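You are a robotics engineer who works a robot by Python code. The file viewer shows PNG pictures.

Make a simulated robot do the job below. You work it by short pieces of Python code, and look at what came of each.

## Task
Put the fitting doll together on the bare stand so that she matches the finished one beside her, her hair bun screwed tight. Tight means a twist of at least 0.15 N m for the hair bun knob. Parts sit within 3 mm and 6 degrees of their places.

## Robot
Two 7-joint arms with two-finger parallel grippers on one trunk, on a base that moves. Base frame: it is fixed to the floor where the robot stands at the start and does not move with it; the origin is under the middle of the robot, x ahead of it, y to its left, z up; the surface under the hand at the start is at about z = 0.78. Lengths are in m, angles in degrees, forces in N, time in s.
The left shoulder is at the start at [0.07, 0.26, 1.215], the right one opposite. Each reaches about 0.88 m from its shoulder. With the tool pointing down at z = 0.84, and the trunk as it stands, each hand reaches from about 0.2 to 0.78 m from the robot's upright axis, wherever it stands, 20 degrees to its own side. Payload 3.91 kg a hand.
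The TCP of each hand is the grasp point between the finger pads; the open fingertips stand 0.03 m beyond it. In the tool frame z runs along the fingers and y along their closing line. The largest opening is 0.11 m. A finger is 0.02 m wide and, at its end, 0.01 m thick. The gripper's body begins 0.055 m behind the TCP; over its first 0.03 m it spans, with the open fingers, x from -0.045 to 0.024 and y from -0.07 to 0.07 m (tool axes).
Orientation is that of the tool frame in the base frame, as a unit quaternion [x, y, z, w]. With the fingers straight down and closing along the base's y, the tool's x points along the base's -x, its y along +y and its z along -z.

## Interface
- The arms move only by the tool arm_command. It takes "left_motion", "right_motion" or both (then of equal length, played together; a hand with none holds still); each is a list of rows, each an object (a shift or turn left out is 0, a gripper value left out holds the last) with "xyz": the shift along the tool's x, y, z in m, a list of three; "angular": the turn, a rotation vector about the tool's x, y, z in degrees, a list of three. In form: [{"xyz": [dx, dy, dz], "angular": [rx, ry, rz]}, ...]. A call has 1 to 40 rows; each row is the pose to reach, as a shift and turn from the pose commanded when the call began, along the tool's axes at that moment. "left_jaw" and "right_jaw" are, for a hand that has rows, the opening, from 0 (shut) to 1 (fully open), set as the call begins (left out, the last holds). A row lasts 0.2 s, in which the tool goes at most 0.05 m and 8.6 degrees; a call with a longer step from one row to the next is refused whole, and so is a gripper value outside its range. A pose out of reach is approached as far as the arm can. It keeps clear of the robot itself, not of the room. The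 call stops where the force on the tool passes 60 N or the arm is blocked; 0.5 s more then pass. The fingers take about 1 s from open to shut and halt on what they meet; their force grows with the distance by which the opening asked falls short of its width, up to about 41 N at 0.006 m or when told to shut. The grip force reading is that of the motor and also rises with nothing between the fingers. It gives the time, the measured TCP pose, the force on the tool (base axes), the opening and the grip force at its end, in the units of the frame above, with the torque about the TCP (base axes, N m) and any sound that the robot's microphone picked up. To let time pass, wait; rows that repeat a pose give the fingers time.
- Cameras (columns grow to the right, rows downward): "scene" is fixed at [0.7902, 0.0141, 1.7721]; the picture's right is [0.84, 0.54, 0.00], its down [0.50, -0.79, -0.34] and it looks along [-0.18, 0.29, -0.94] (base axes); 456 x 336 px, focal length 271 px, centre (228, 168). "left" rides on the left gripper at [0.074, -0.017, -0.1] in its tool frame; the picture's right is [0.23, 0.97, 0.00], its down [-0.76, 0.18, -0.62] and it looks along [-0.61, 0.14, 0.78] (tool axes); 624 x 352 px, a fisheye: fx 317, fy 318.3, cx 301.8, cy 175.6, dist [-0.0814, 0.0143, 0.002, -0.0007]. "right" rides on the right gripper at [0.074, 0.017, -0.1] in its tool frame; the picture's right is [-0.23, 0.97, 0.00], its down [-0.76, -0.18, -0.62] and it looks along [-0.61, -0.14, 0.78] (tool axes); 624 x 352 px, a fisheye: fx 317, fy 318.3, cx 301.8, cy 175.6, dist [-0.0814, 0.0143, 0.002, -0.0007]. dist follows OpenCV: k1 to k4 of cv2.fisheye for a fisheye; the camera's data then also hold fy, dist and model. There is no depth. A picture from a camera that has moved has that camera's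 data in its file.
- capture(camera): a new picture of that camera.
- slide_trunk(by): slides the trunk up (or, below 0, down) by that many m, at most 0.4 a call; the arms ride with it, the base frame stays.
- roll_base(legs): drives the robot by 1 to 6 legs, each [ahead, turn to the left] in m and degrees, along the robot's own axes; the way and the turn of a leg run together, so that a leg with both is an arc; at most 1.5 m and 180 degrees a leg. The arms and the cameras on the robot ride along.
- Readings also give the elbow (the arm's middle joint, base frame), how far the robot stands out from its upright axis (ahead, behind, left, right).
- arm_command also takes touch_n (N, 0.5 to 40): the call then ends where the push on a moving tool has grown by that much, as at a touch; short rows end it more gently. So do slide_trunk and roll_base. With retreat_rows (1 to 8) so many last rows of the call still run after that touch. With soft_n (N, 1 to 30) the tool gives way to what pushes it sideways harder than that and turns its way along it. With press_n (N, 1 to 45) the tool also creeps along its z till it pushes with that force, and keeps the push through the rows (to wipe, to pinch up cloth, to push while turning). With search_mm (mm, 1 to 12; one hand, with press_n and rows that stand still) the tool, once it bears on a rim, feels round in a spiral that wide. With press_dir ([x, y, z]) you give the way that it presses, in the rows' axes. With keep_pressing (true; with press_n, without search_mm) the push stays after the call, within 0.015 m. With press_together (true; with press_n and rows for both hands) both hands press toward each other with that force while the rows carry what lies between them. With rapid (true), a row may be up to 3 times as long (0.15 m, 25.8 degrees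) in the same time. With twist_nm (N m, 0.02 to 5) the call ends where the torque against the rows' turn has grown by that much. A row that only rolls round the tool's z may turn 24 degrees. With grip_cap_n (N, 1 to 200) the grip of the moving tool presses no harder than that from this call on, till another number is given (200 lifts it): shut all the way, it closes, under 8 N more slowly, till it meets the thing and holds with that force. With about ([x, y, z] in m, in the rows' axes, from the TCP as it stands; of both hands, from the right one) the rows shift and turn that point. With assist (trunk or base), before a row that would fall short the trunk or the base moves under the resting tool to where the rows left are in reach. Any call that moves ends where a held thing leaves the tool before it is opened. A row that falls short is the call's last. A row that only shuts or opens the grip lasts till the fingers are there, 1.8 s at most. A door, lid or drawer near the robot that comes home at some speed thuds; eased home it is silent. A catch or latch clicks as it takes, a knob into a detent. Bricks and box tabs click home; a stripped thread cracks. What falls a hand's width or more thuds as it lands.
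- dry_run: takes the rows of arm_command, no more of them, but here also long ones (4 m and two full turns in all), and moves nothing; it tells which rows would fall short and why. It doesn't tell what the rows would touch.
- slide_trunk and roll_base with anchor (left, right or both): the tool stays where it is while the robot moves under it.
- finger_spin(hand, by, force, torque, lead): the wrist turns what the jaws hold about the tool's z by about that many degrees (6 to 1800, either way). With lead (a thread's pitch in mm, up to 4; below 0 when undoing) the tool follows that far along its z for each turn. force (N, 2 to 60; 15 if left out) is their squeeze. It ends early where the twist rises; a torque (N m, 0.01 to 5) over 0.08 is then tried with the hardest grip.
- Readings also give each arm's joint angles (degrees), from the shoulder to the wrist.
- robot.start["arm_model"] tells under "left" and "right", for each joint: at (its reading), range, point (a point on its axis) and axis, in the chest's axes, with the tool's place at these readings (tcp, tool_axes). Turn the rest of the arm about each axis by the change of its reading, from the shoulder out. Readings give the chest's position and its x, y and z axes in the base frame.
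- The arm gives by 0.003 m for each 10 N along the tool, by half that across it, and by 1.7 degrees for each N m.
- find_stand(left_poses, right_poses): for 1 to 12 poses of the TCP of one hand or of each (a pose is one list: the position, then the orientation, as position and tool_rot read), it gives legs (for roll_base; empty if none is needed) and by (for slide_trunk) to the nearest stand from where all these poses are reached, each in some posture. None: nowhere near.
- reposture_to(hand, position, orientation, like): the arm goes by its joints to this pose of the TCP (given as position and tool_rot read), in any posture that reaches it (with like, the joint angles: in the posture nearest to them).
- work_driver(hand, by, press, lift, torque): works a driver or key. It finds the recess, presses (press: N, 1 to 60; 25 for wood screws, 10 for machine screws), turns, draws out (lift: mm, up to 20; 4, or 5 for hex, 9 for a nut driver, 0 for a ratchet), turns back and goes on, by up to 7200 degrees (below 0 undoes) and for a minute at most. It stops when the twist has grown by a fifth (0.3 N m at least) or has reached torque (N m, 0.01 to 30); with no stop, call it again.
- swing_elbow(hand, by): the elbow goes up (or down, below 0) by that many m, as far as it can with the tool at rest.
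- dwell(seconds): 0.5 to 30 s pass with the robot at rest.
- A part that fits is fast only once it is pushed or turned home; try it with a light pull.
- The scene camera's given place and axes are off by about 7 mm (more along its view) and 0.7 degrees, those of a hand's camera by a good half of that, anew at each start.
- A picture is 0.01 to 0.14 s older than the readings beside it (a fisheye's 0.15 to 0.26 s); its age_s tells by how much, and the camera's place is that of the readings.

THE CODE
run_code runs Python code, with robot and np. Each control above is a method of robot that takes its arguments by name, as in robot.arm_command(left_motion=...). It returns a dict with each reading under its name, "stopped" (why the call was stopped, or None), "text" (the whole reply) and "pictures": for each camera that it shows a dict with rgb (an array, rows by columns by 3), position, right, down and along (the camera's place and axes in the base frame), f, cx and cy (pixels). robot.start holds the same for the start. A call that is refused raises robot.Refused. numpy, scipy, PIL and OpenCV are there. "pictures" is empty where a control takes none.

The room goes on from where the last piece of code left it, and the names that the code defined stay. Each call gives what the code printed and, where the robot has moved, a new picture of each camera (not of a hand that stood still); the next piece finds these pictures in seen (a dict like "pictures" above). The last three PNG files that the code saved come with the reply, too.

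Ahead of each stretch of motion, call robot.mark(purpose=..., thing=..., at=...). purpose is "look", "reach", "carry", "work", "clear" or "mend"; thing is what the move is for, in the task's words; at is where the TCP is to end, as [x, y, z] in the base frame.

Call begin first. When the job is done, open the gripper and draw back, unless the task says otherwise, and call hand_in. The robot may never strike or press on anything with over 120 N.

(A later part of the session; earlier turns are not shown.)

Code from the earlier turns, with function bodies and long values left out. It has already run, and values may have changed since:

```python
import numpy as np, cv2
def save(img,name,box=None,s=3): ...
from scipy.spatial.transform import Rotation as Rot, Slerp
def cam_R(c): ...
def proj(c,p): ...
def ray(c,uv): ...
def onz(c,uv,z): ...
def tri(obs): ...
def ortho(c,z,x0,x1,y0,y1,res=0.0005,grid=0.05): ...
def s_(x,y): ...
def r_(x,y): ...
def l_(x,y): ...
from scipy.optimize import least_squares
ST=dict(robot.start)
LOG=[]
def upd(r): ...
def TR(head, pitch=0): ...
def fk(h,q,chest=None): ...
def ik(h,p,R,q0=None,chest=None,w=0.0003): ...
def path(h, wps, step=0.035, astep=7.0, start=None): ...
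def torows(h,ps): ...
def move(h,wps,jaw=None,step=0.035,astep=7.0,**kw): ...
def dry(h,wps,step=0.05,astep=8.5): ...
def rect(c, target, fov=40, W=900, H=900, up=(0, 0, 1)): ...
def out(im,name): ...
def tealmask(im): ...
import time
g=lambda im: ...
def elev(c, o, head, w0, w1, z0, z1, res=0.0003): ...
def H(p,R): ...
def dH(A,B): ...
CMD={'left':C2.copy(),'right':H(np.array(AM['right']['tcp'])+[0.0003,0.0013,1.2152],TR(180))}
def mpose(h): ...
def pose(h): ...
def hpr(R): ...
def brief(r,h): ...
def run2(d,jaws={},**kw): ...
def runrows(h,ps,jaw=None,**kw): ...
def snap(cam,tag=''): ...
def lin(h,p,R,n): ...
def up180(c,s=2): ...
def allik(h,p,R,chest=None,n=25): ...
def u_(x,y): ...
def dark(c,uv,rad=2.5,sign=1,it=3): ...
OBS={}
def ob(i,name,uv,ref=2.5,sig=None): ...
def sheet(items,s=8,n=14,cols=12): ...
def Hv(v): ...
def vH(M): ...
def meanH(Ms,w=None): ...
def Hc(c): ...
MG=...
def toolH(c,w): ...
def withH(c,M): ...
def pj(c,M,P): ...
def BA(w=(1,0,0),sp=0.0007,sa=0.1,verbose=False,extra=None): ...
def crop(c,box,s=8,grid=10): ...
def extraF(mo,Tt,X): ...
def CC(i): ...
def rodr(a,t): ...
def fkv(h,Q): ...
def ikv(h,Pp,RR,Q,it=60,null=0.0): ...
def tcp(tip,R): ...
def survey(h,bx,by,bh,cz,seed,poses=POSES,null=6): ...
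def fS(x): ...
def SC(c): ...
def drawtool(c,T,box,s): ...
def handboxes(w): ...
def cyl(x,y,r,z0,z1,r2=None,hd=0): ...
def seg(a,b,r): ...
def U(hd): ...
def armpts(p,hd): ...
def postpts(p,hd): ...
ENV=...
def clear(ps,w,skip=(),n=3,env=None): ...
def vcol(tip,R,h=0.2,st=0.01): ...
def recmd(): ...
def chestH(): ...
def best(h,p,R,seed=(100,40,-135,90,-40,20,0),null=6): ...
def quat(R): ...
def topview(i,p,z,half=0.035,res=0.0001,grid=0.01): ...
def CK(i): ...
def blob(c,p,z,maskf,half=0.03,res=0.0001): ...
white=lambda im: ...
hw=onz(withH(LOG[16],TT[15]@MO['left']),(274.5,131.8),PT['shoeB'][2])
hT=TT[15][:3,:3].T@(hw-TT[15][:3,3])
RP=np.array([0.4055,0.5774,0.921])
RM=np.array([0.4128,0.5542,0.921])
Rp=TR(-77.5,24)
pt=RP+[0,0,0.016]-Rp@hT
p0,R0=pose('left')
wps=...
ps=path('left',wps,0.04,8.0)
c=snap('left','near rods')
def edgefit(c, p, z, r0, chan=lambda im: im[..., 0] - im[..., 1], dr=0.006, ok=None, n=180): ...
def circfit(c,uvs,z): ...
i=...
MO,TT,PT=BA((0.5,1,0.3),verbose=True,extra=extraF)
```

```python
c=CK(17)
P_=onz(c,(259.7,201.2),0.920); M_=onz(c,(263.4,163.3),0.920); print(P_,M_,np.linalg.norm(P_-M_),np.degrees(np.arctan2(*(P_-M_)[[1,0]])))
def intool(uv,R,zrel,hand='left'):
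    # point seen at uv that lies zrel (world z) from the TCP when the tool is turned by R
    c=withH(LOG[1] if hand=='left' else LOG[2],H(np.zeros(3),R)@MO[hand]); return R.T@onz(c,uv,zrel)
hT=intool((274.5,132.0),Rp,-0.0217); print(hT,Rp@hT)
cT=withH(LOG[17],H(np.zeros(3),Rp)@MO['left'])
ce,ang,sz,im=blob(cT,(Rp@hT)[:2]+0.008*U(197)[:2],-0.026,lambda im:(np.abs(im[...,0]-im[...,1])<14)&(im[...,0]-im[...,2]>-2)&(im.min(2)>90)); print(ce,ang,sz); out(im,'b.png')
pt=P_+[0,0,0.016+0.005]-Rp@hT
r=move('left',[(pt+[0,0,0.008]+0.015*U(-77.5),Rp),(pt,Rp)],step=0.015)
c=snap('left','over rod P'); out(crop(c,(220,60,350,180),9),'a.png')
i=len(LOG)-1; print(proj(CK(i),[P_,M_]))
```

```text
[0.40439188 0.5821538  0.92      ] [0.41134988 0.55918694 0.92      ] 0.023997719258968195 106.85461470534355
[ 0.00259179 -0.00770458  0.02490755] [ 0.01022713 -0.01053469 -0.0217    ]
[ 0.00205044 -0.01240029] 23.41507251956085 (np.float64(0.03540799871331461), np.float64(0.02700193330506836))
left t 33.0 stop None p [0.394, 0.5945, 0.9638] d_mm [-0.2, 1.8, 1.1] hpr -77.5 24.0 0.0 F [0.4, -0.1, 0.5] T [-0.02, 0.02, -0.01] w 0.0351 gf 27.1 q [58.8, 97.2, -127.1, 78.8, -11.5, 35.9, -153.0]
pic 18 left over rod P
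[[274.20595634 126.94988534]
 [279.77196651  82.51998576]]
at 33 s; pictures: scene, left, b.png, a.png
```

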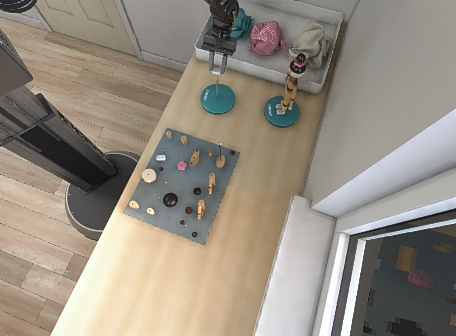

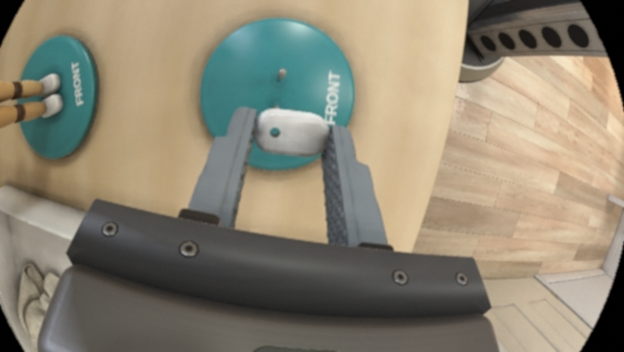

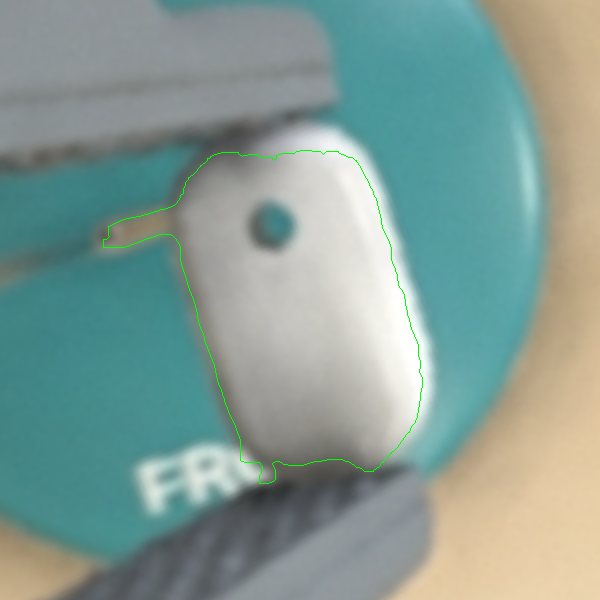

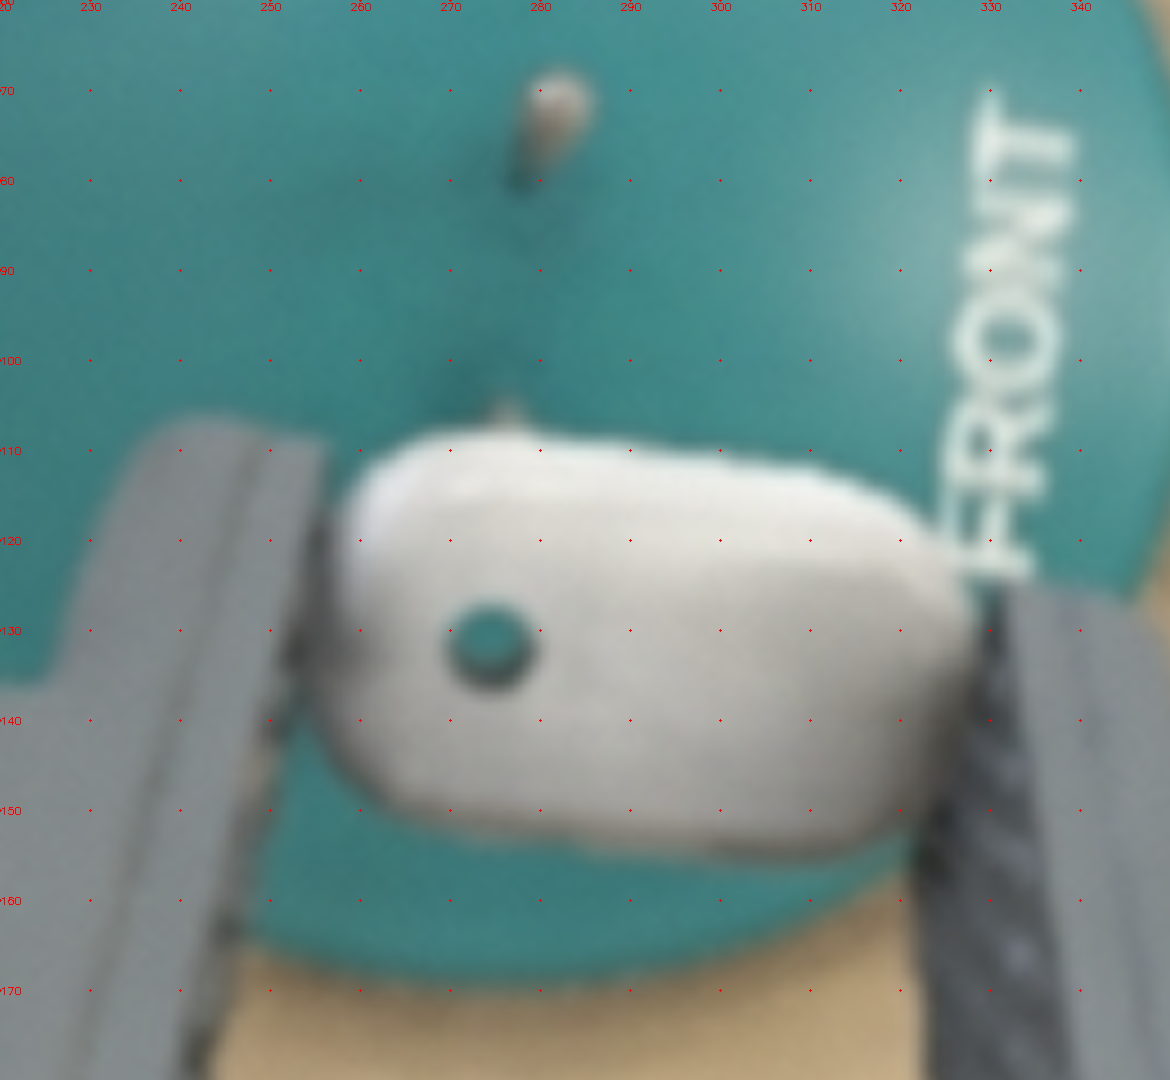

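```python
c=snap('left','over rod P again'); print(cv2.phaseCorrelate(g(LOG[18]['rgb'])[0:100,180:380],g(c['rgb'])[0:100,180:380]))
for i in (17,18,19):
    for nm,cc in (('cmd',CK(i)),('read',withH(LOG[i],H(LOG[i]['tp'],LOG[i]['tR'])@MO['left'])),('cam',withH(LOG[i],Hc(LOG[i])@np.linalg.inv(MG['left'])@MO['left']))):
        e=edgefit(cc,(0.409,0.572),0.792,0.074,ok=lambda v:v[:10].mean()<-25 and v[-10:].mean()>8,dr=0.011)
        x,res,n=circfit(cc,e,0.792); print(i,nm,x.round(4),round(res,2),n)
print(tri([(CK(17),(263.4,163.3)),(CK(18),(282.2,71.6))]))
for i in (17,18):
    p,R,_,_=fkv('left',np.array([LOG[i]['q']])); T=chestH()@H(p[0],R[0]); print(dH(LOG[i]['cmd'],T),dH(LOG[i]['cmd'],H(LOG[i]['tp'],LOG[i]['tR'])))
print(ST['chest position'],ST['chest axes'],ST['robot x, y, heading'])
```

```text
pic 19 left over rod P again
((0.00045934674943737264, 0.023103201124264672), 1.0551709175109862)
17 cmd [0.4074 0.5709 0.0734] 0.08 118
17 read [0.4083 0.5715 0.0735] 0.09 119
17 cam [0.4096 0.5692 0.0734] 0.06 116
18 cmd [0.4086 0.5644 0.0738] 0.09 139
18 read [0.4084 0.5662 0.0741] 0.09 141
18 cam [0.4096 0.5649 0.0738] 0.1 143
19 cmd [0.4086 0.5644 0.0738] 0.09 141
19 read [0.4084 0.5662 0.0741] 0.11 141
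19 cam [0.4096 0.5649 0.0738] 0.09 143
(array([0.41266637, 0.55469277, 0.94012226]), [[0.0, 0.0], [-0.0, -0.0]])
([3.22, 1.2, -4.5], [0.17, 0.1, -0.05]) ([-0.43, -0.57, -0.86], [0.15, 0.15, -0.0])
([-0.18, 1.34, -0.8], [0.18, -0.03, -0.08]) ([-1.2, -0.23, -1.74], [0.01, -0.02, -0.03])
[-0.0009, 0.0003, 1.4152] [[0.9394, -0.3428, 0.0001], [0.3428, 0.9394, -0.0003], [0.0, 0.0003, 1.0]] [0.0015, 0.0012, -20.0]
at 33 s; pictures: none, as the robot has not moved
```

```python
for k in [k for k in OBS if k[0]==17]: OBS.pop(k)
def snap(cam,tag='',settle=0.45):
    time.sleep(settle)
    r=robot.capture(camera=cam); c=dict(r['pictures'][cam]); upd(r)
    if cam!='scene':
        c['tp'],c['tR']=mpose(cam); c['cmd']=CMD[cam].copy(); c['q']=ST[cam+'_joint angles']; c['w']=ST[cam+'_grip_width']
    c['cam']=cam; c['tag']=tag; c['chest']=chestH(); LOG.append(c); print('pic',len(LOG)-1,cam,tag,'t',ST['time_s']); return c
def standfit(cc,p=(0.409,0.566)):
    e=edgefit(cc,p,0.792,0.074,ok=lambda v:v[:10].mean()<-25 and v[-10:].mean()>8,dr=0.009)
    return circfit(cc,e,0.792)
ob(19,'rodM',(282.2,71.6),0,0.4); x,_,_=standfit(CC(19)); ob(19,'standC',proj(CC(19),[x[0],x[1],0.792])[0],0,0.5)
MO,TT,PT=BA((0.5,1,0.3),extra=extraF); print({k:PT[k].round(4) for k in('rodM','rodP','standC')})
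hT=intool((274.5,132.0),Rp,-0.0217)
M_=onz(CK(19),(282.2,71.6),0.9215); P_=M_+0.024*U(107); 
p0,_=pose('left'); d=P_-(p0+Rp@hT); print(M_,P_,d)
r=move('left',[(p0+[d[0],d[1],-0.002],Rp)],step=0.003)
c=snap('left','over rod P 2'); out(crop(c,(220,60,350,180),9),'a.png')
i=len(LOG)-1; print(proj(CK(i),[P_,M_]),standfit(CK(i)))
```

```text
w (0.5, 1, 0.3) sp 0.0007 cost 65.2 n 138 mountL [  79.6  -12.4 -102.6] [-0.27 -0.06  0.2 ] sd [0.2 0.5 1. ]
{'rodM': array([0.4129, 0.5545, 0.9225]), 'rodP': array([0.406 , 0.5777, 0.9197]), 'standC': array([0.409 , 0.5659, 0.7923])}
[0.41262143 0.5536389  0.9215    ] [0.4056045  0.57659022 0.9215    ] [ 0.00124959 -0.00590498 -0.0195    ]
left t 34.1 stop None p [0.3961, 0.5865, 0.9609] d_mm [0.7, -0.3, 0.2] hpr -77.2 23.8 -0.1 F [-0.8, 0.8, -0.3] T [0.0, -0.02, -0.02] w 0.0351 gf 27.1 q [58.8, 97.1, -126.6, 79.9, -11.9, 34.7, -152.7]
pic 20 left over rod P 2 t 34.1
[[274.27506499 127.67730266]
 [279.83300196  82.46286981]] (array([0.4080056 , 0.56553597, 0.07391301]), np.float64(0.11716323195519462), 145)
at 34 s; pictures: scene, left, a.png
```

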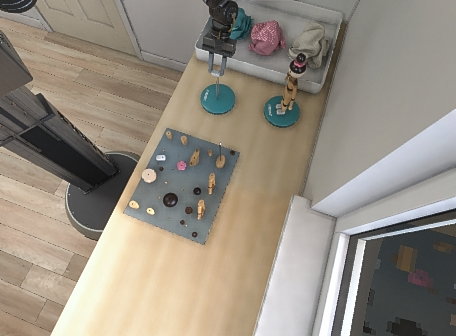

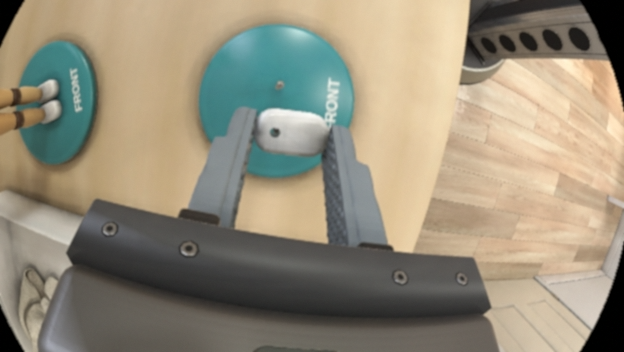

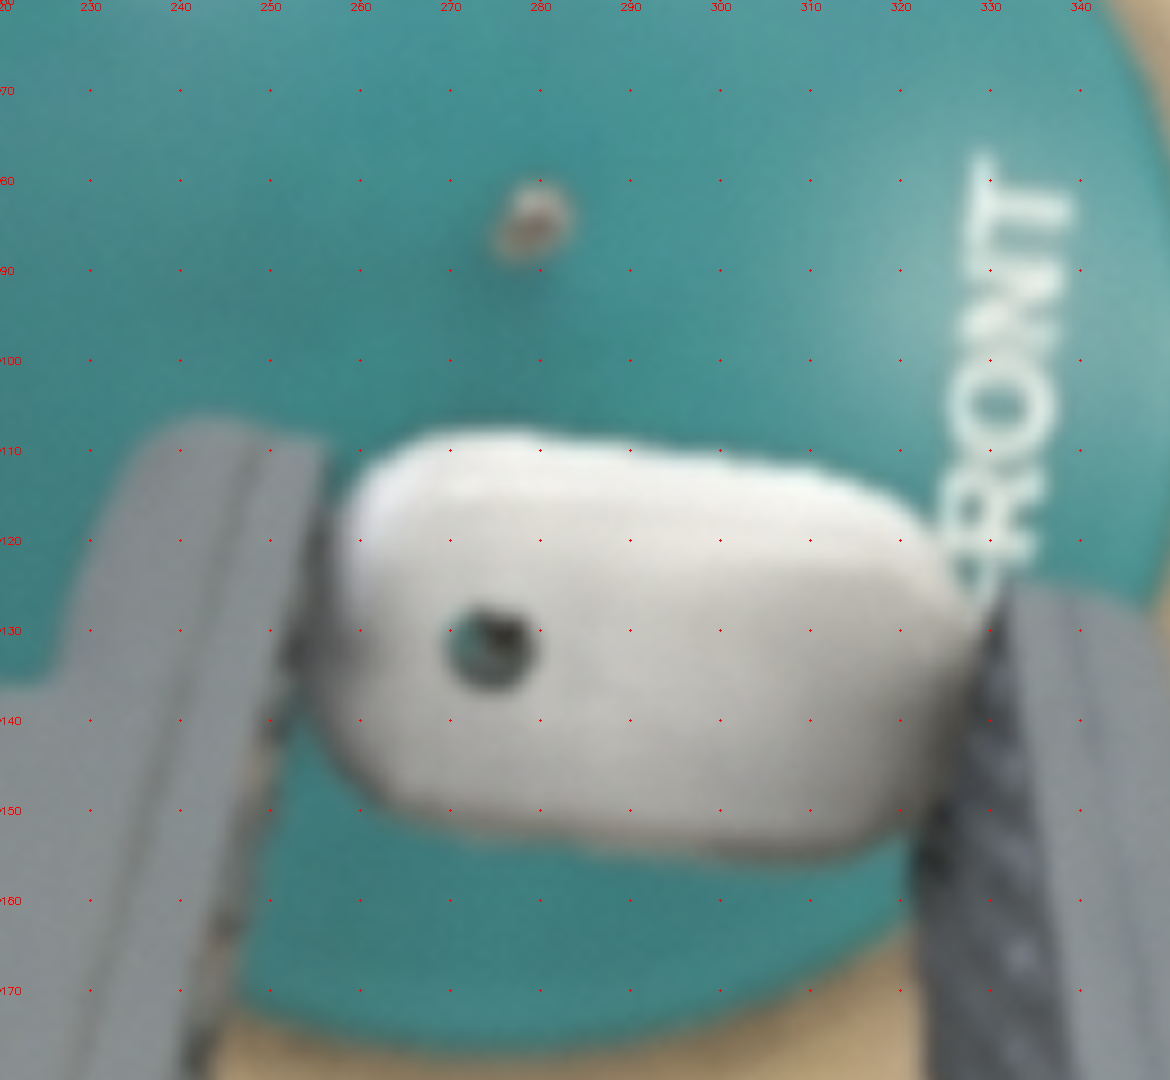

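```python
M2=onz(CK(20),(280.0,84.0),0.9215); P2=M2+0.024*U(107); P3=onz(CK(20),(276,129.3),0.9215)
p0,_=pose('left'); d=(P2+P3)/2-(p0+Rp@hT); print(P2,P3,d)
r=move('left',[(p0+[d[0],d[1],-0.002],Rp),(p0+[d[0],d[1],-0.016],Rp)],step=0.003,touch_n=3)
c=snap('left','on rod P'); out(crop(c,(220,60,350,180),9),'a.png')
print(standfit(CK(len(LOG)-1)))
```

```text
[0.40519068 0.5772994  0.9215    ] [0.40442682 0.57702207 0.9215    ] [-0.00079576  0.00057051 -0.0175    ]
   (cmd reset)
left t 35.7 stop stopped in row 6 (left hand): the force on the tool changed by as much as was asked; the commanded pose now lies on the row's line, as far along as the tool got p [0.3939, 0.5871, 0.9516] d_mm [0.0, 0.0, 0.0] hpr -77.4 23.8 -0.2 F [0.6, 0.5, 0.5] T [0.03, 0.0, -0.02] w 0.0351 gf 26.5 q [58.4, 95.6, -129.3, 78.7, -7.8, 35.0, -150.8]
   > stopped in row 6 (left hand): the force on the tool changed by as much as was asked; the commanded pose now lies on the row's line, as far along as the tool got
pic 21 left on rod P t 35.7
(array([0.40809004, 0.56485458, 0.07398153]), np.float64(0.09723243914863677), 145)
at 36 s; pictures: scene, left, a.png
```

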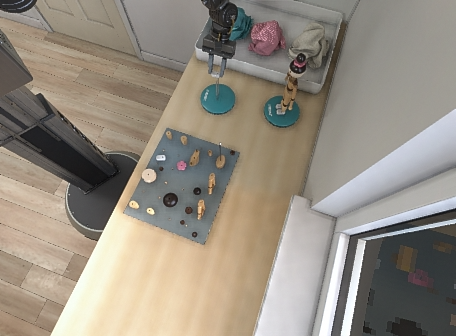

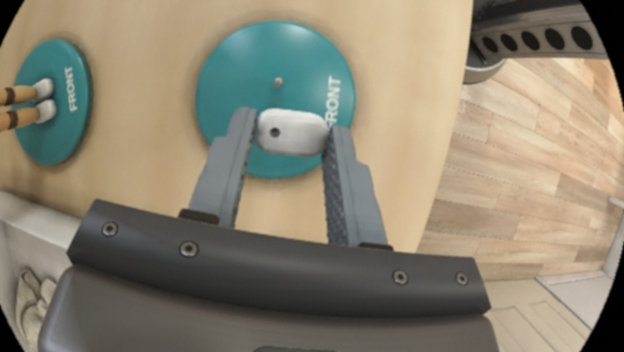

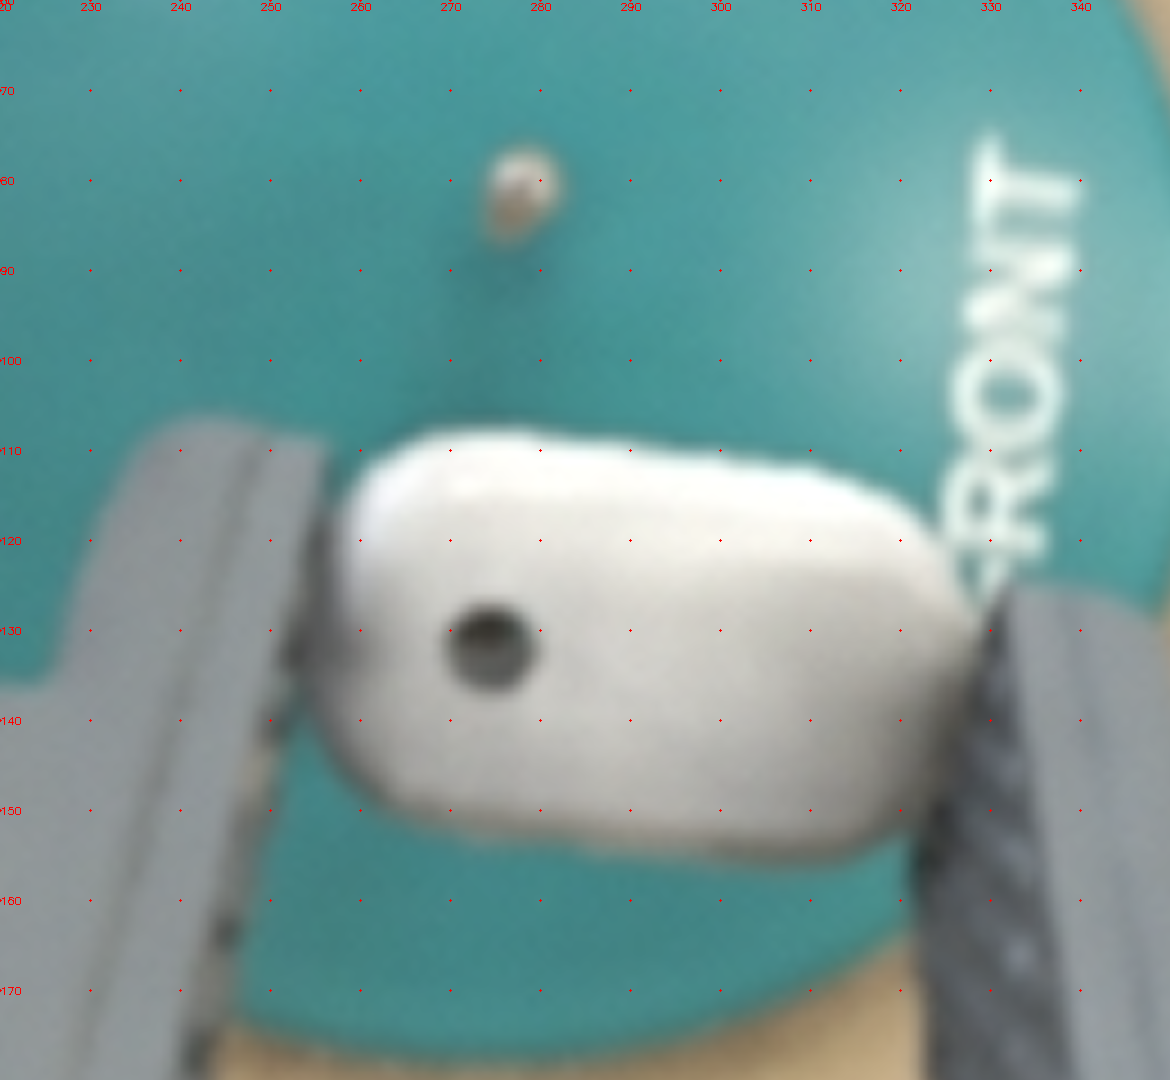

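```python
def run2(d,jaws={},**kw):
    a={}; st={h:pose(h) for h in d}
    for h,ps in d.items():
        a[h+'_motion']=torows(h,ps)
        if jaws.get(h) is not None: a[h+'_jaw']=float(jaws[h])
    r=upd(robot.arm_command(**a,**kw))
    for h,ps in d.items():
        pm,Rm=mpose(h)
        Rk=lambda R:R if np.degrees(Rot.from_matrix(Rm.T@R).magnitude())<0.7 else Rm
        if r.get('stopped') and "row's line" in r['stopped'] and 'soft_n' not in kw and 'press_n' not in kw:
            pl=[st[h]]+list(ps); best_=(9,None,None)
            for (a0,Ra),(a1,Rb) in zip(pl[:-1],pl[1:]):
                v=a1-a0; t=np.clip((pm-a0)@v/(v@v+1e-12),0,1); q=a0+t*v
                if np.linalg.norm(q-pm)<best_[0]: best_=(np.linalg.norm(q-pm),q,Rb)
            CMD[h]=H(best_[1],Rk(best_[2]))
        elif r.get('stopped') or 'press_n' in kw or 'soft_n' in kw or np.linalg.norm(pm-ps[-1][0])>0.006:
            CMD[h]=H(pm,Rk(ps[-1][1])); print('   (cmd reset)')
        else: CMD[h]=H(*ps[-1])
        brief(r,h)
    return r
def brief(r,h):
    p,R=mpose(h); pc,Rc=pose(h)
    print(h,'t',r.get('time_s'),'STOP' if r.get('stopped') else 'ok','p',np.round(p,4).tolist(),'d_mm',np.round((p-pc)*1000,1).tolist(),'hpr %.1f %.1f %.1f'%hpr(R),'F',r.get(h+'_wrist_force'),'T',r.get(h+'_ft_torque'),'w',r.get(h+'_grip_width'),'gf',r.get(h+'_gripper_force'),'q',np.round(r.get(h+'_joint angles')).astype(int).tolist())
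    known=('time_s','left_','right_','trunk','robot x','stands out','chest','left joints allow','right joints allow')
    for ln in r['text'].split('\n'):
        if not ln.startswith(known): print('   >',ln)
CMD['left']=H(np.array([p0[0]+d[0],p0[1]+d[1],0.9516]),Rp); LOG[21]['cmd']=CMD['left'].copy()
p0,_=pose('left')
r=move('left',[(p0+[0,0,-0.014],Rp)],step=0.003,touch_n=6)
c=snap('left','on rod P'); out(crop(c,(220,60,350,180),9),'a.png')
print(standfit(CK(len(LOG)-1)))
```

```text
left t 37.1 ok p [0.3946, 0.5873, 0.939] d_mm [-0.0, -0.1, 1.4] hpr -77.3 23.9 -0.0 F [0.2, 1.9, 0.2] T [0.07, -0.02, 0.05] w 0.0351 gf 27.0 q [57, 93, -133, 77, -2, 35, -147]
pic 22 left on rod P t 37.1
(array([0.40915487, 0.56500682, 0.07352304]), np.float64(0.10142810630353605), 143)
at 37 s; pictures: scene, left, a.png
```

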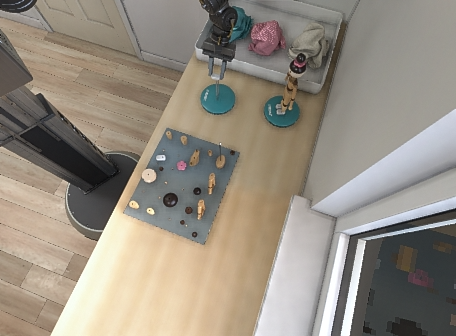

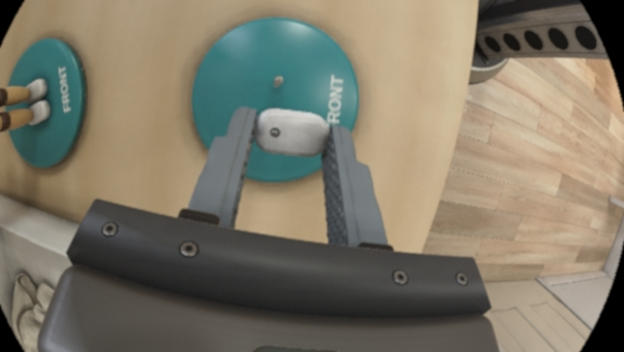

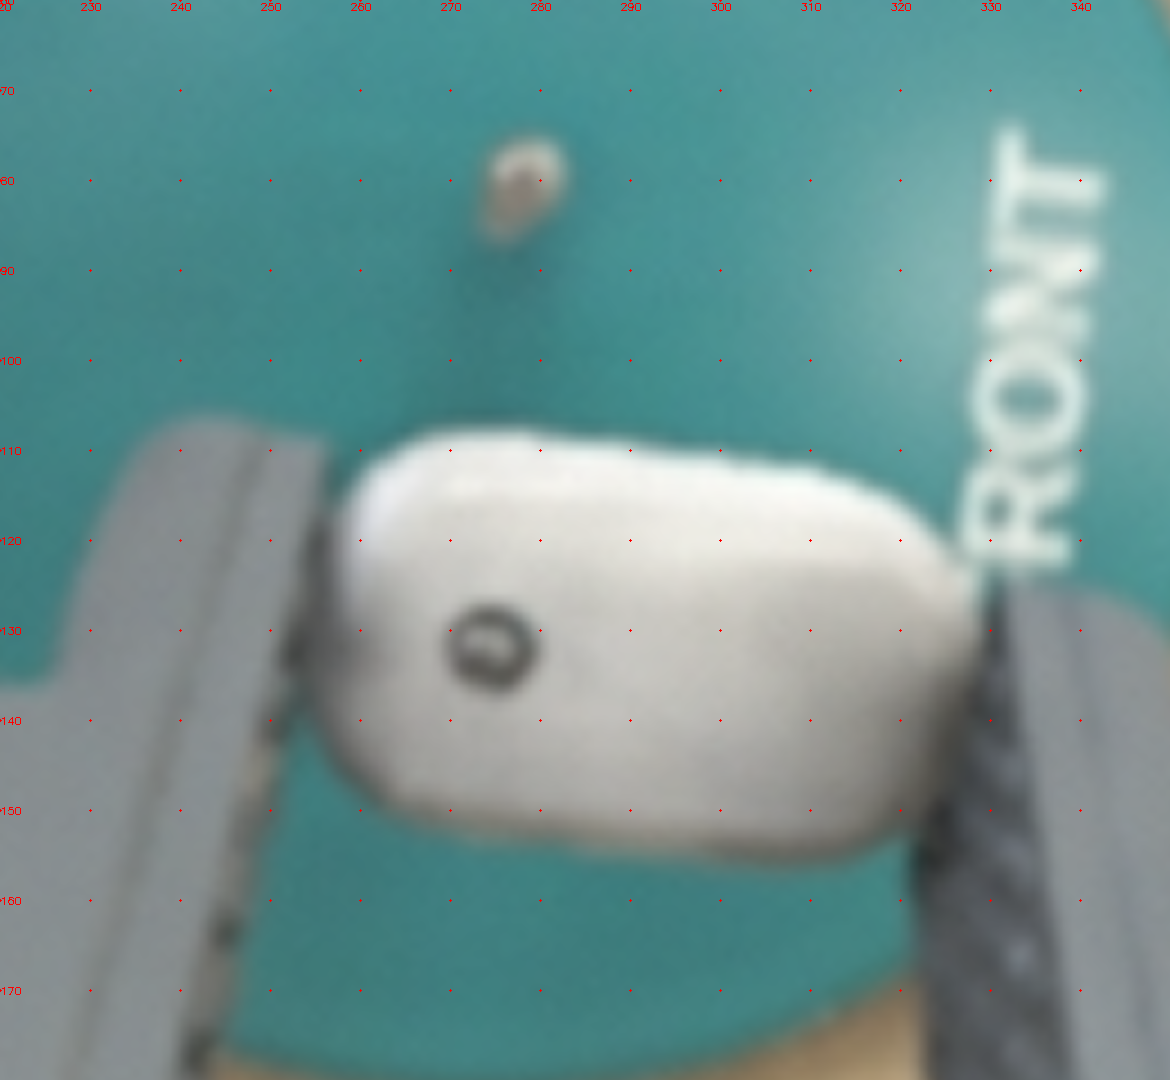

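```python
def hdg(a,b): d=np.array(b)-np.array(a); return np.degrees(np.arctan2(d[1],d[0]))
c=CK(22); zt=0.917
print('rods',hdg(onz(c,(278.9,79.4),zt),onz(c,(274.6,131.8),zt)),np.linalg.norm(onz(c,(278.9,79.4),zt)-onz(c,(274.6,131.8),zt)))
def shoeyaw(c,hole_uv,zt,guess):
    # long edges of the shoe in a top view
    hp=onz(c,hole_uv,zt); F=c['rgb'].astype(np.float32)[...,0]; res=[]
    for sgn in(1,-1):
        E=[]
        for s in np.arange(0.0,0.0161,0.001):
            ts=np.arange(0.007,0.015,0.0001); Pp=hp+s*U(guess)+sgn*ts[:,None]*U(guess+90)-[0,0,0.006]; uv=proj(c,Pp).astype(np.float32)
            v=cv2.remap(F,uv[:,0:1],uv[:,1:2],cv2.INTER_CUBIC)[:,0]; gr=-np.gradient(cv2.GaussianBlur(v[:,None],(1,0),0.1,sigmaY=3)[:,0]); w=np.clip(gr-0.5*gr.max(),0,None); E.append((s,sgn*(w@ts)/w.sum()))
        E=np.array(E); k=np.polyfit(E[:,0],E[:,1],1); res.append((guess+np.degrees(np.arctan(k[0])),k[1]))
    return np.round(res,4)
print(shoeyaw(c,(274.6,131.8),zt,197))
p0,_=pose('left')
r=move('left',[(p0+[0,0.0005,-0.01],Rp),(np.r_[p0[0],p0[1]+0.0005,0.822],Rp)],step=0.005,touch_n=7)
c=snap('left','shoe down'); out(crop(c,(200,0,400,200),6),'a.png')
print(standfit(CK(len(LOG)-1)))
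```

```text
rods 109.2853712498703 0.024613277292687925
[[ 1.966047e+02  1.090000e-02]
 [ 1.989832e+02 -1.110000e-02]]
left t 42.8 STOP p [0.395, 0.5875, 0.8286] d_mm [0.4, -0.4, -0.0] hpr -77.1 24.1 -0.2 F [0.0, 1.0, 1.1] T [0.02, 0.0, -0.01] w 0.0351 gf 26.7 q [20, 72, -120, 50, 31, 38, -124]
   > stopped in row 25 (left hand): the force on the tool changed by as much as was asked; the commanded pose now lies on the row's line, as far along as the tool got
pic 23 left shoe down t 42.8
(array([0.40913936, 0.5661678 , 0.07420581]), np.float64(0.0846834436891361), 90)
at 43 s; pictures: scene, left, a.png
```

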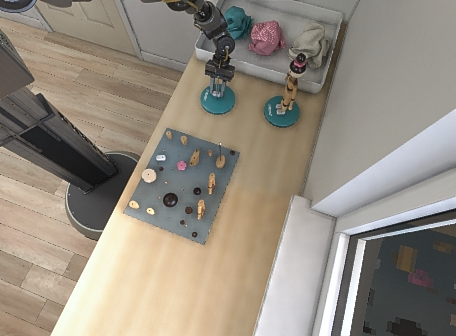

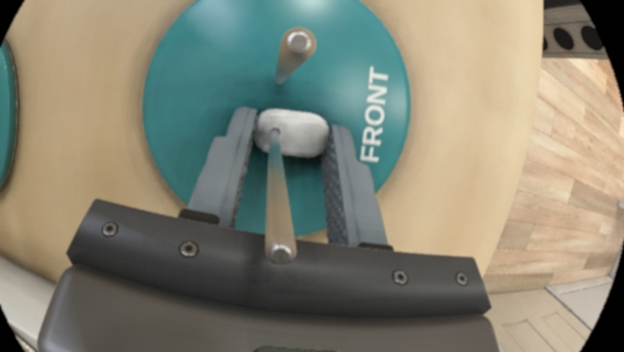

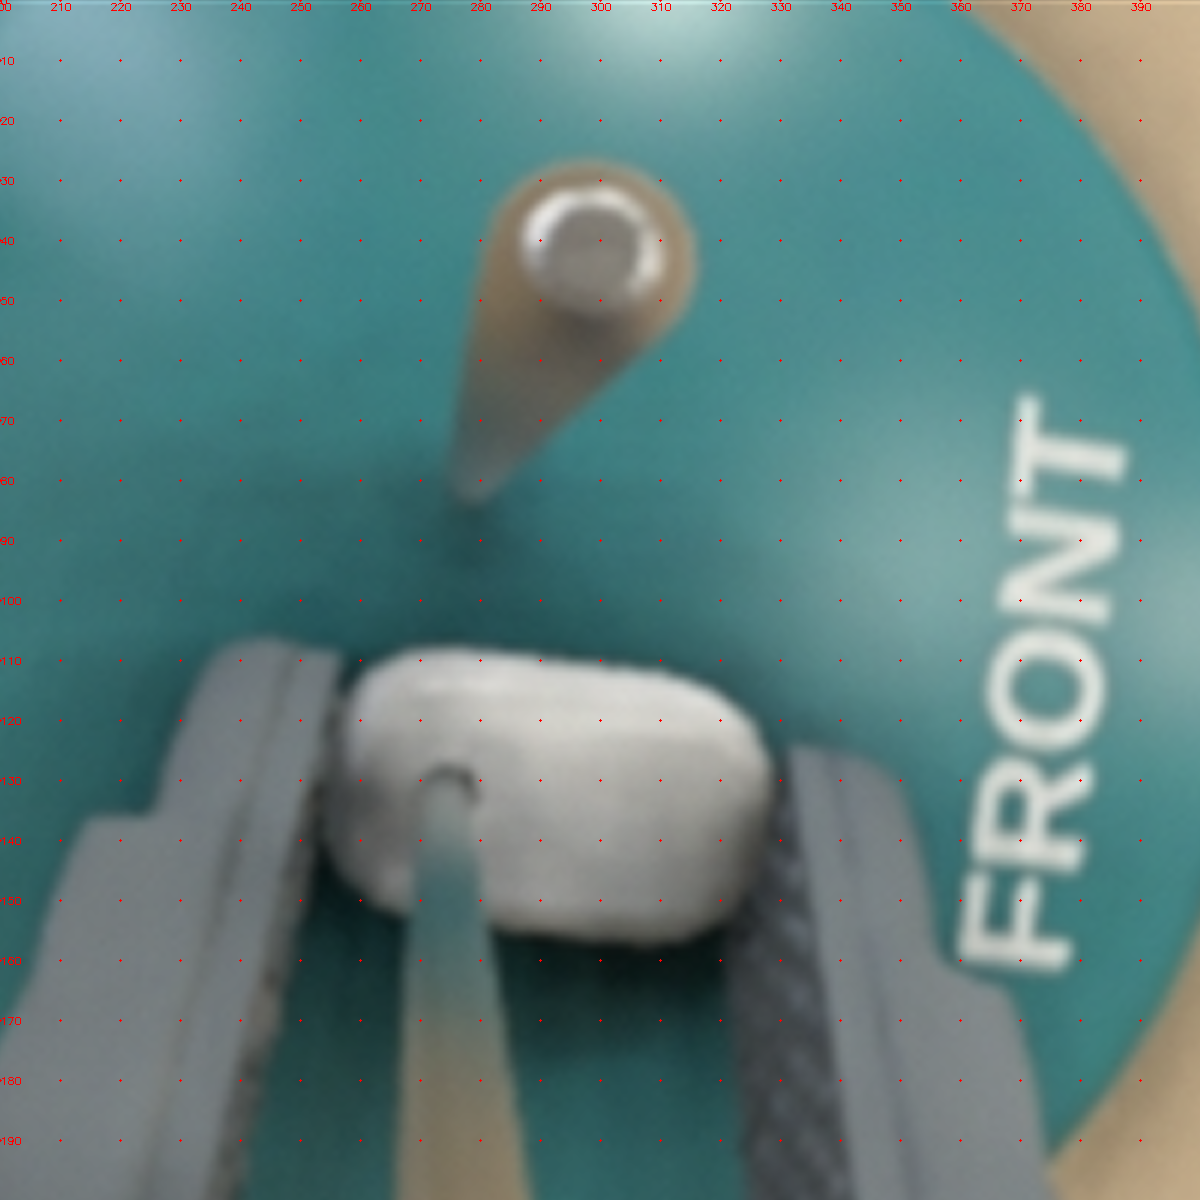

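```python
c=CK(23); out(np.hstack([crop(LOG[23],(255,230,305,280),12,5),topview(23,(0.40,0.566),0.80,0.06,0.0002)]),'a.png')
for zt in(0.916,0.918,0.92,0.922):
    a,b=onz(c,(298.7,41.6),zt),onz(c,(281.5,255),zt); print(zt,a.round(4),b.round(4),np.linalg.norm(a-b).round(4),hdg(a,b))
print('text',hdg(onz(c,(387.7,76.5),0.792),onz(c,(377.5,161.5),0.792)),hdg(onz(c,(370.3,66),0.792),onz(c,(359.7,159.5),0.792)))
print(shoeyaw(c,(274.8,132),0.807,197), onz(c,(274.8,132),0.807))
```

```text
0.916 [0.4131 0.5533 0.916 ] [0.4037 0.5802 0.916 ] 0.0284 109.32898301393644
0.918 [0.4131 0.5537 0.918 ] [0.4042 0.5791 0.918 ] 0.027 109.32898301393658
0.92 [0.4132 0.5541 0.92  ] [0.4047 0.5781 0.92  ] 0.0255 109.32898301393654
0.922 [0.4132 0.5544 0.922 ] [0.4052 0.5771 0.922 ] 0.024 109.3289830139366
text 108.79170033746782 108.77909581295575
[[ 1.968255e+02  1.090000e-02]
 [ 1.826916e+02 -8.500000e-03]] [0.40468483 0.57759376 0.807     ]
at 43 s; pictures: a.png
```

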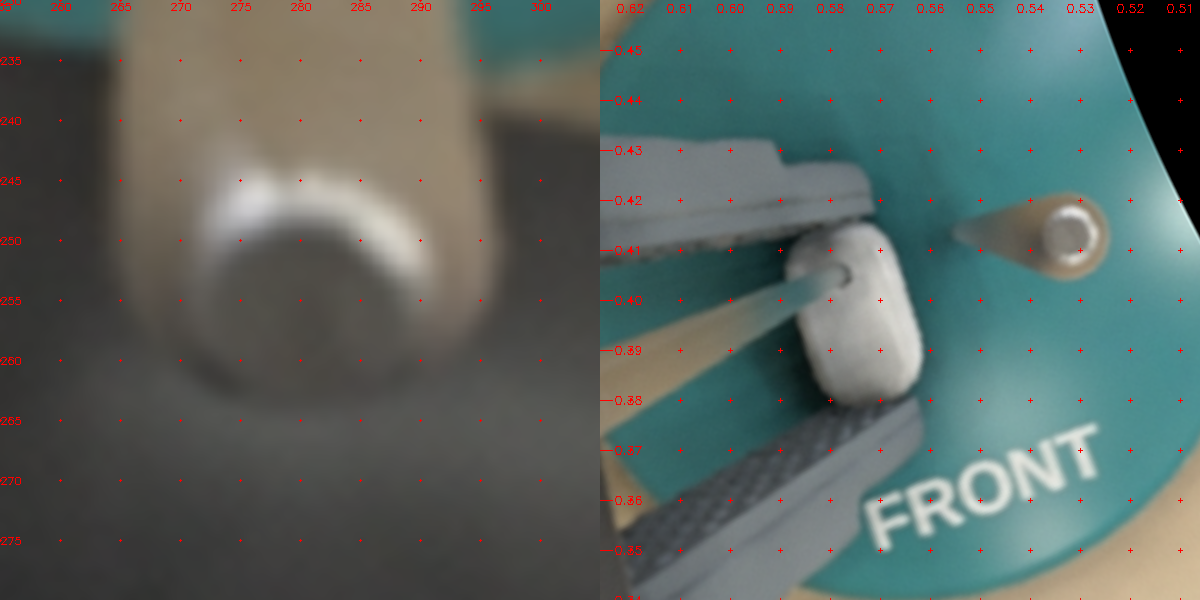

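```python
RP=np.array([0.4050,0.5773,0.922]); RM=np.array([0.4130,0.5546,0.922]); FR=198.9
ENV['rodP']=cyl(*RP[:2],.002,.792,.922); ENV['rodM']=cyl(*RM[:2],.002,.792,.922)
ce,ang,sz,im=blob(CC(8),(.373,.215),0.797,white); print(ce,ang,sz)
p0,R0=pose('left')
robot.mark(purpose='clear',thing='first shoe',at=(p0+[0,0,0.15]).tolist())
r=runrows('left',[(p0,R0)],jaw=0.046/0.11)
c=snap('left','released'); print(shoeyaw(CK(len(LOG)-1),(274.8,132),0.807,197)); out(crop(c,(200,0,400,200),5),'b.png')
RA=TR(ang+90,24); pre=tcp((ce[0],ce[1],0.86),RA)
wps=[(p0+[0,0,0.012],R0,0.012),(p0+[0,0,0.15],R0,0.03),(np.array([0.42,0.45,1.0]),TR(-10,15)),(np.array([0.41,0.30,0.97]),TR(70,15)),(pre+[0,0,0.03],TR(ang+85,24)),(pre,RA)]
ps=path('left',wps,0.04,8.4); print(len(ps),clear(ps,0.046))
t=robot.dry_run(left_motion=torows('left',ps))['text']; print(t)
```

```text
[0.37367837 0.21348578] 36.87264128194936 (np.float64(0.03785999899888346), np.float64(0.02072054874388518))
left t 44.0 ok p [0.3939, 0.5892, 0.8271] d_mm [-0.7, 1.3, -1.5] hpr -77.3 24.0 -0.1 F [0.0, -0.4, 1.5] T [-0.09, -0.02, 0.02] w 0.046 gf 0.1 q [19, 71, -120, 50, 31, 38, -123]
pic 24 left released t 44.0
[[ 1.966343e+02  1.110000e-02]
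 [ 1.868011e+02 -9.100000e-03]]
33 [('rodP', 'body', 11.0), ('rodM', 'finger', 16.9), ('head', 'finger', 50.4)]
left hand would fall short: row 30, 31, 32, 33 (row 30: joint 3, 7 at its end (1 is at the shoulder); short by 0.004 m and 104.0 degrees; another posture of the arm reaches the last pose; with assist the robot looks for a place from which the rows are in reach)
at 44 s; pictures: scene, left, b.png
```

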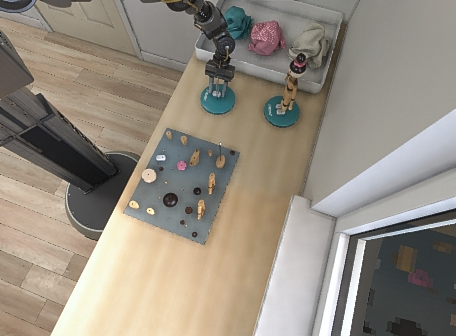

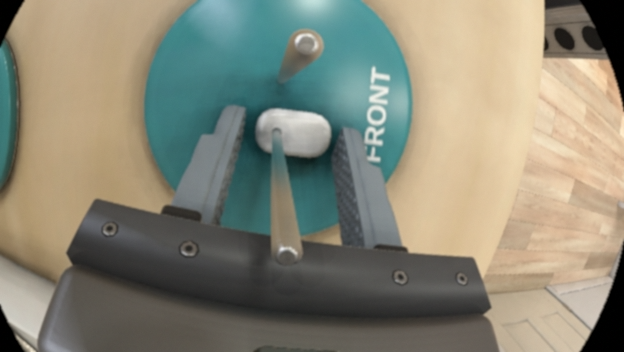

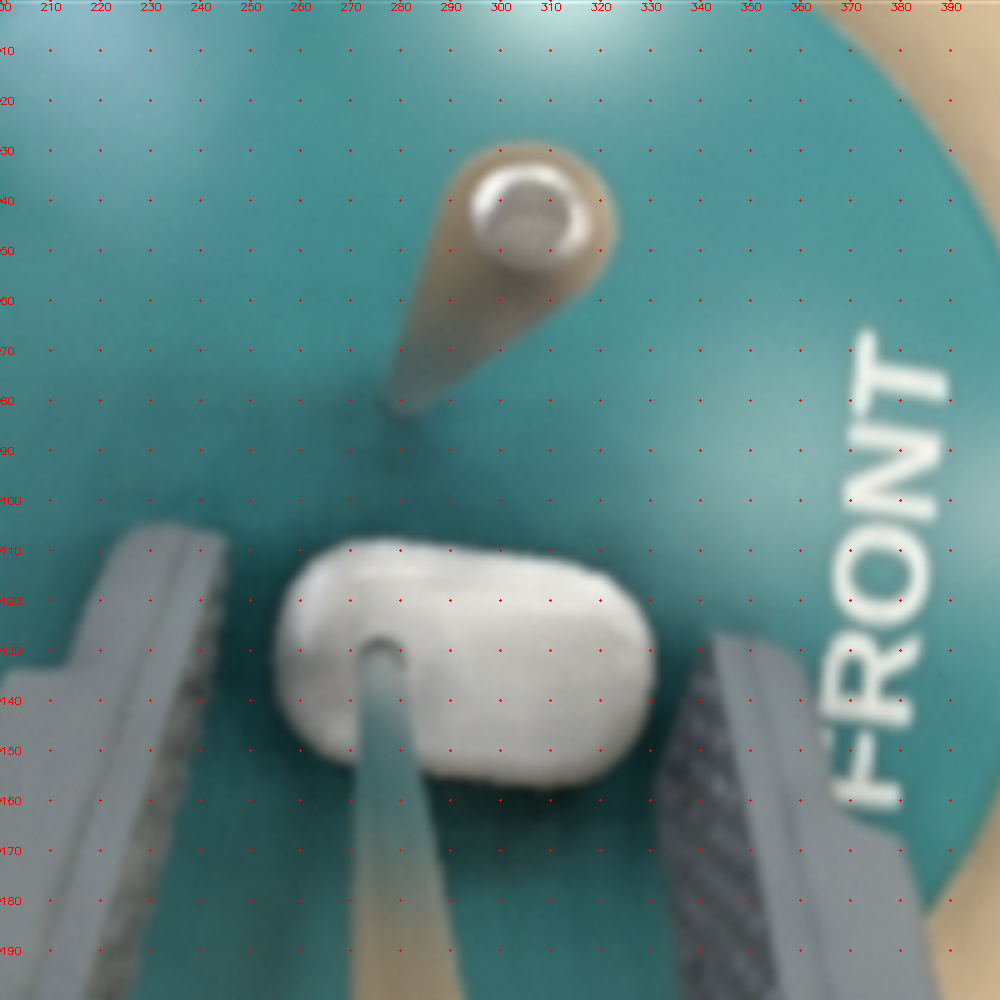

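```python
print(ST['chest position'])
print(best('left',pre,RA),best('left',pre-[0,0,0.07],RA))
def tryp(wps,step=0.04,astep=8.4,h='left'):
    ps=path(h,wps,step,astep); t=robot.dry_run(**{h+'_motion':torows(h,ps)})['text']; print(len(ps),t[:200]); return ps,'every row' in t
up_=[(p0+[0,0,0.012],R0,0.012),(p0+[0,0,0.15],R0,0.035)]
for mid in ([((0.42,0.45,1.0),TR(-10,0)),((0.41,0.30,0.97),TR(70,0)),((0.39,0.22,0.92),TR(115,10))],
            [((0.42,0.45,0.99),TR(-10,24)),((0.41,0.30,0.93),TR(70,24))],
            [((0.44,0.50,0.99),TR(10,10)),((0.44,0.40,0.95),TR(100,15))],
            [((0.45,0.40,0.99),TR(-40,20)),((0.42,0.25,0.92),TR(20,20)),((0.39,0.22,0.90),TR(80,24))],
            [((0.45,0.40,0.99),TR(-10,-10)),((0.42,0.25,0.92),TR(80,-10)),((0.39,0.22,0.90),TR(120,0))]):
    tryp(up_+mid+[(pre,RA)])
RA2=TR(ang-90,24); tryp(up_+[(tcp((ce[0],ce[1],0.92),RA2),RA2),(tcp((ce[0],ce[1],0.79),RA2),RA2)])
```

```text
[0.0004, 0.0001, 1.4107]
(array([  69.8,   32.7, -126.4,  106.1,  -67.2,  -13.3,  132. ]), np.float64(0.0), array([0.504, 0.288, 1.279])) (array([  59.2,   30.5, -121.9,   91.1,  -64.5,  -15.7,  121.7]), np.float64(0.0), array([0.479, 0.282, 1.223]))
33 left hand would fall short: row 29, 30, 31, 32, 33 (row 29: joint 3, 7 at its end (1 is at the shoulder); short by 0.004 m and 110.0 degrees; another posture of the arm reaches the last pose; with ass
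31 left hand would fall short: row 29, 30, 31 (row 29: joint 3, 7 at its end (1 is at the shoulder); short by 0.003 m and 100.0 degrees; another posture of the arm reaches the last pose; with assist the 
33 left hand would fall short: row 28, 29, 30, 31, 32, 33 (row 28: joint 7 at its end (1 is at the shoulder); short by 0.014 m and 140.0 degrees; another posture of the arm reaches the last pose; with as
32 left hand would fall short: row 29, 30, 31, 32 (row 29: joint 3, 7 at its end (1 is at the shoulder); short by 0.001 m and 103.0 degrees; another posture of the arm reaches the last pose; with assist 
33 left hand would fall short: row 28, 29, 30, 31, 32, 33 (row 28: joint 3, 7 at its end (1 is at the shoulder); short by 0.003 m and 119.0 degrees; another posture of the arm reaches the last pose; with
19 every row is in reach
at 44 s; pictures: scene
```

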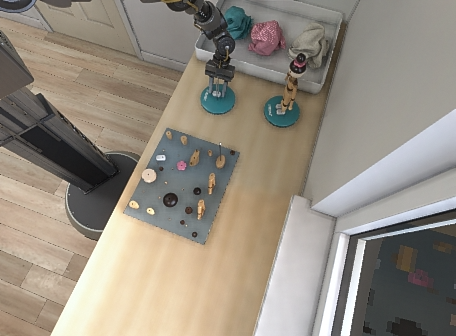

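```python
def torows(h,ps):
    p0,R0=pose(h); o=[]; prev=np.zeros(3)
    for p,R in ps:
        rv=Rot.from_matrix(R0.T@R).as_rotvec(); n=np.linalg.norm(rv)
        if n>1e-6:
            alt=rv*(1-2*np.pi/n)
            if np.linalg.norm(alt-prev)<np.linalg.norm(rv-prev): rv=alt
        prev=rv; o.append({'xyz':(R0.T@(p-p0)).tolist(),'angular':np.degrees(rv).tolist()})
    return o
ps,ok=tryp(up_+[((0.42,0.45,0.99),TR(-10,24)),((0.405,0.29,0.94),TR(70,24)),(pre+[0,0,0.015],TR(ang+80,24)),(pre,RA)],0.04,8.0)
print(clear(ps,0.046))
if ok:
    robot.mark(purpose='reach',thing='second shoe',at=(pre-[0,0,0.069]).tolist())
    r=runrows('left',ps)
    c=snap('left','pre shoeA'); i=len(LOG)-1
    ce,ang,sz,im=blob(CK(i),(.373,.214),0.797,white); print(ce,ang,sz); out(im,'a.png')
```

```text
32 every row is in reach
[('rodP', 'body', 11.0), ('rodM', 'finger', 16.9), ('head', 'finger', 50.4)]
left t 50.7 ok p [0.3815, 0.2051, 0.8856] d_mm [0.5, 1.4, -1.8] hpr 126.9 24.3 0.0 F [-0.2, -0.2, -0.6] T [0.02, 0.01, -0.02] w 0.046 gf 0.1 q [68, 34, -123, 106, -70, -14, 131]
pic 25 left pre shoeA t 50.7
[0.37242825 0.21173182] 36.736131498507454 (np.float64(0.03663868612245501), np.float64(0.020556737416658328))
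at 51 s; pictures: scene, left, a.png
```

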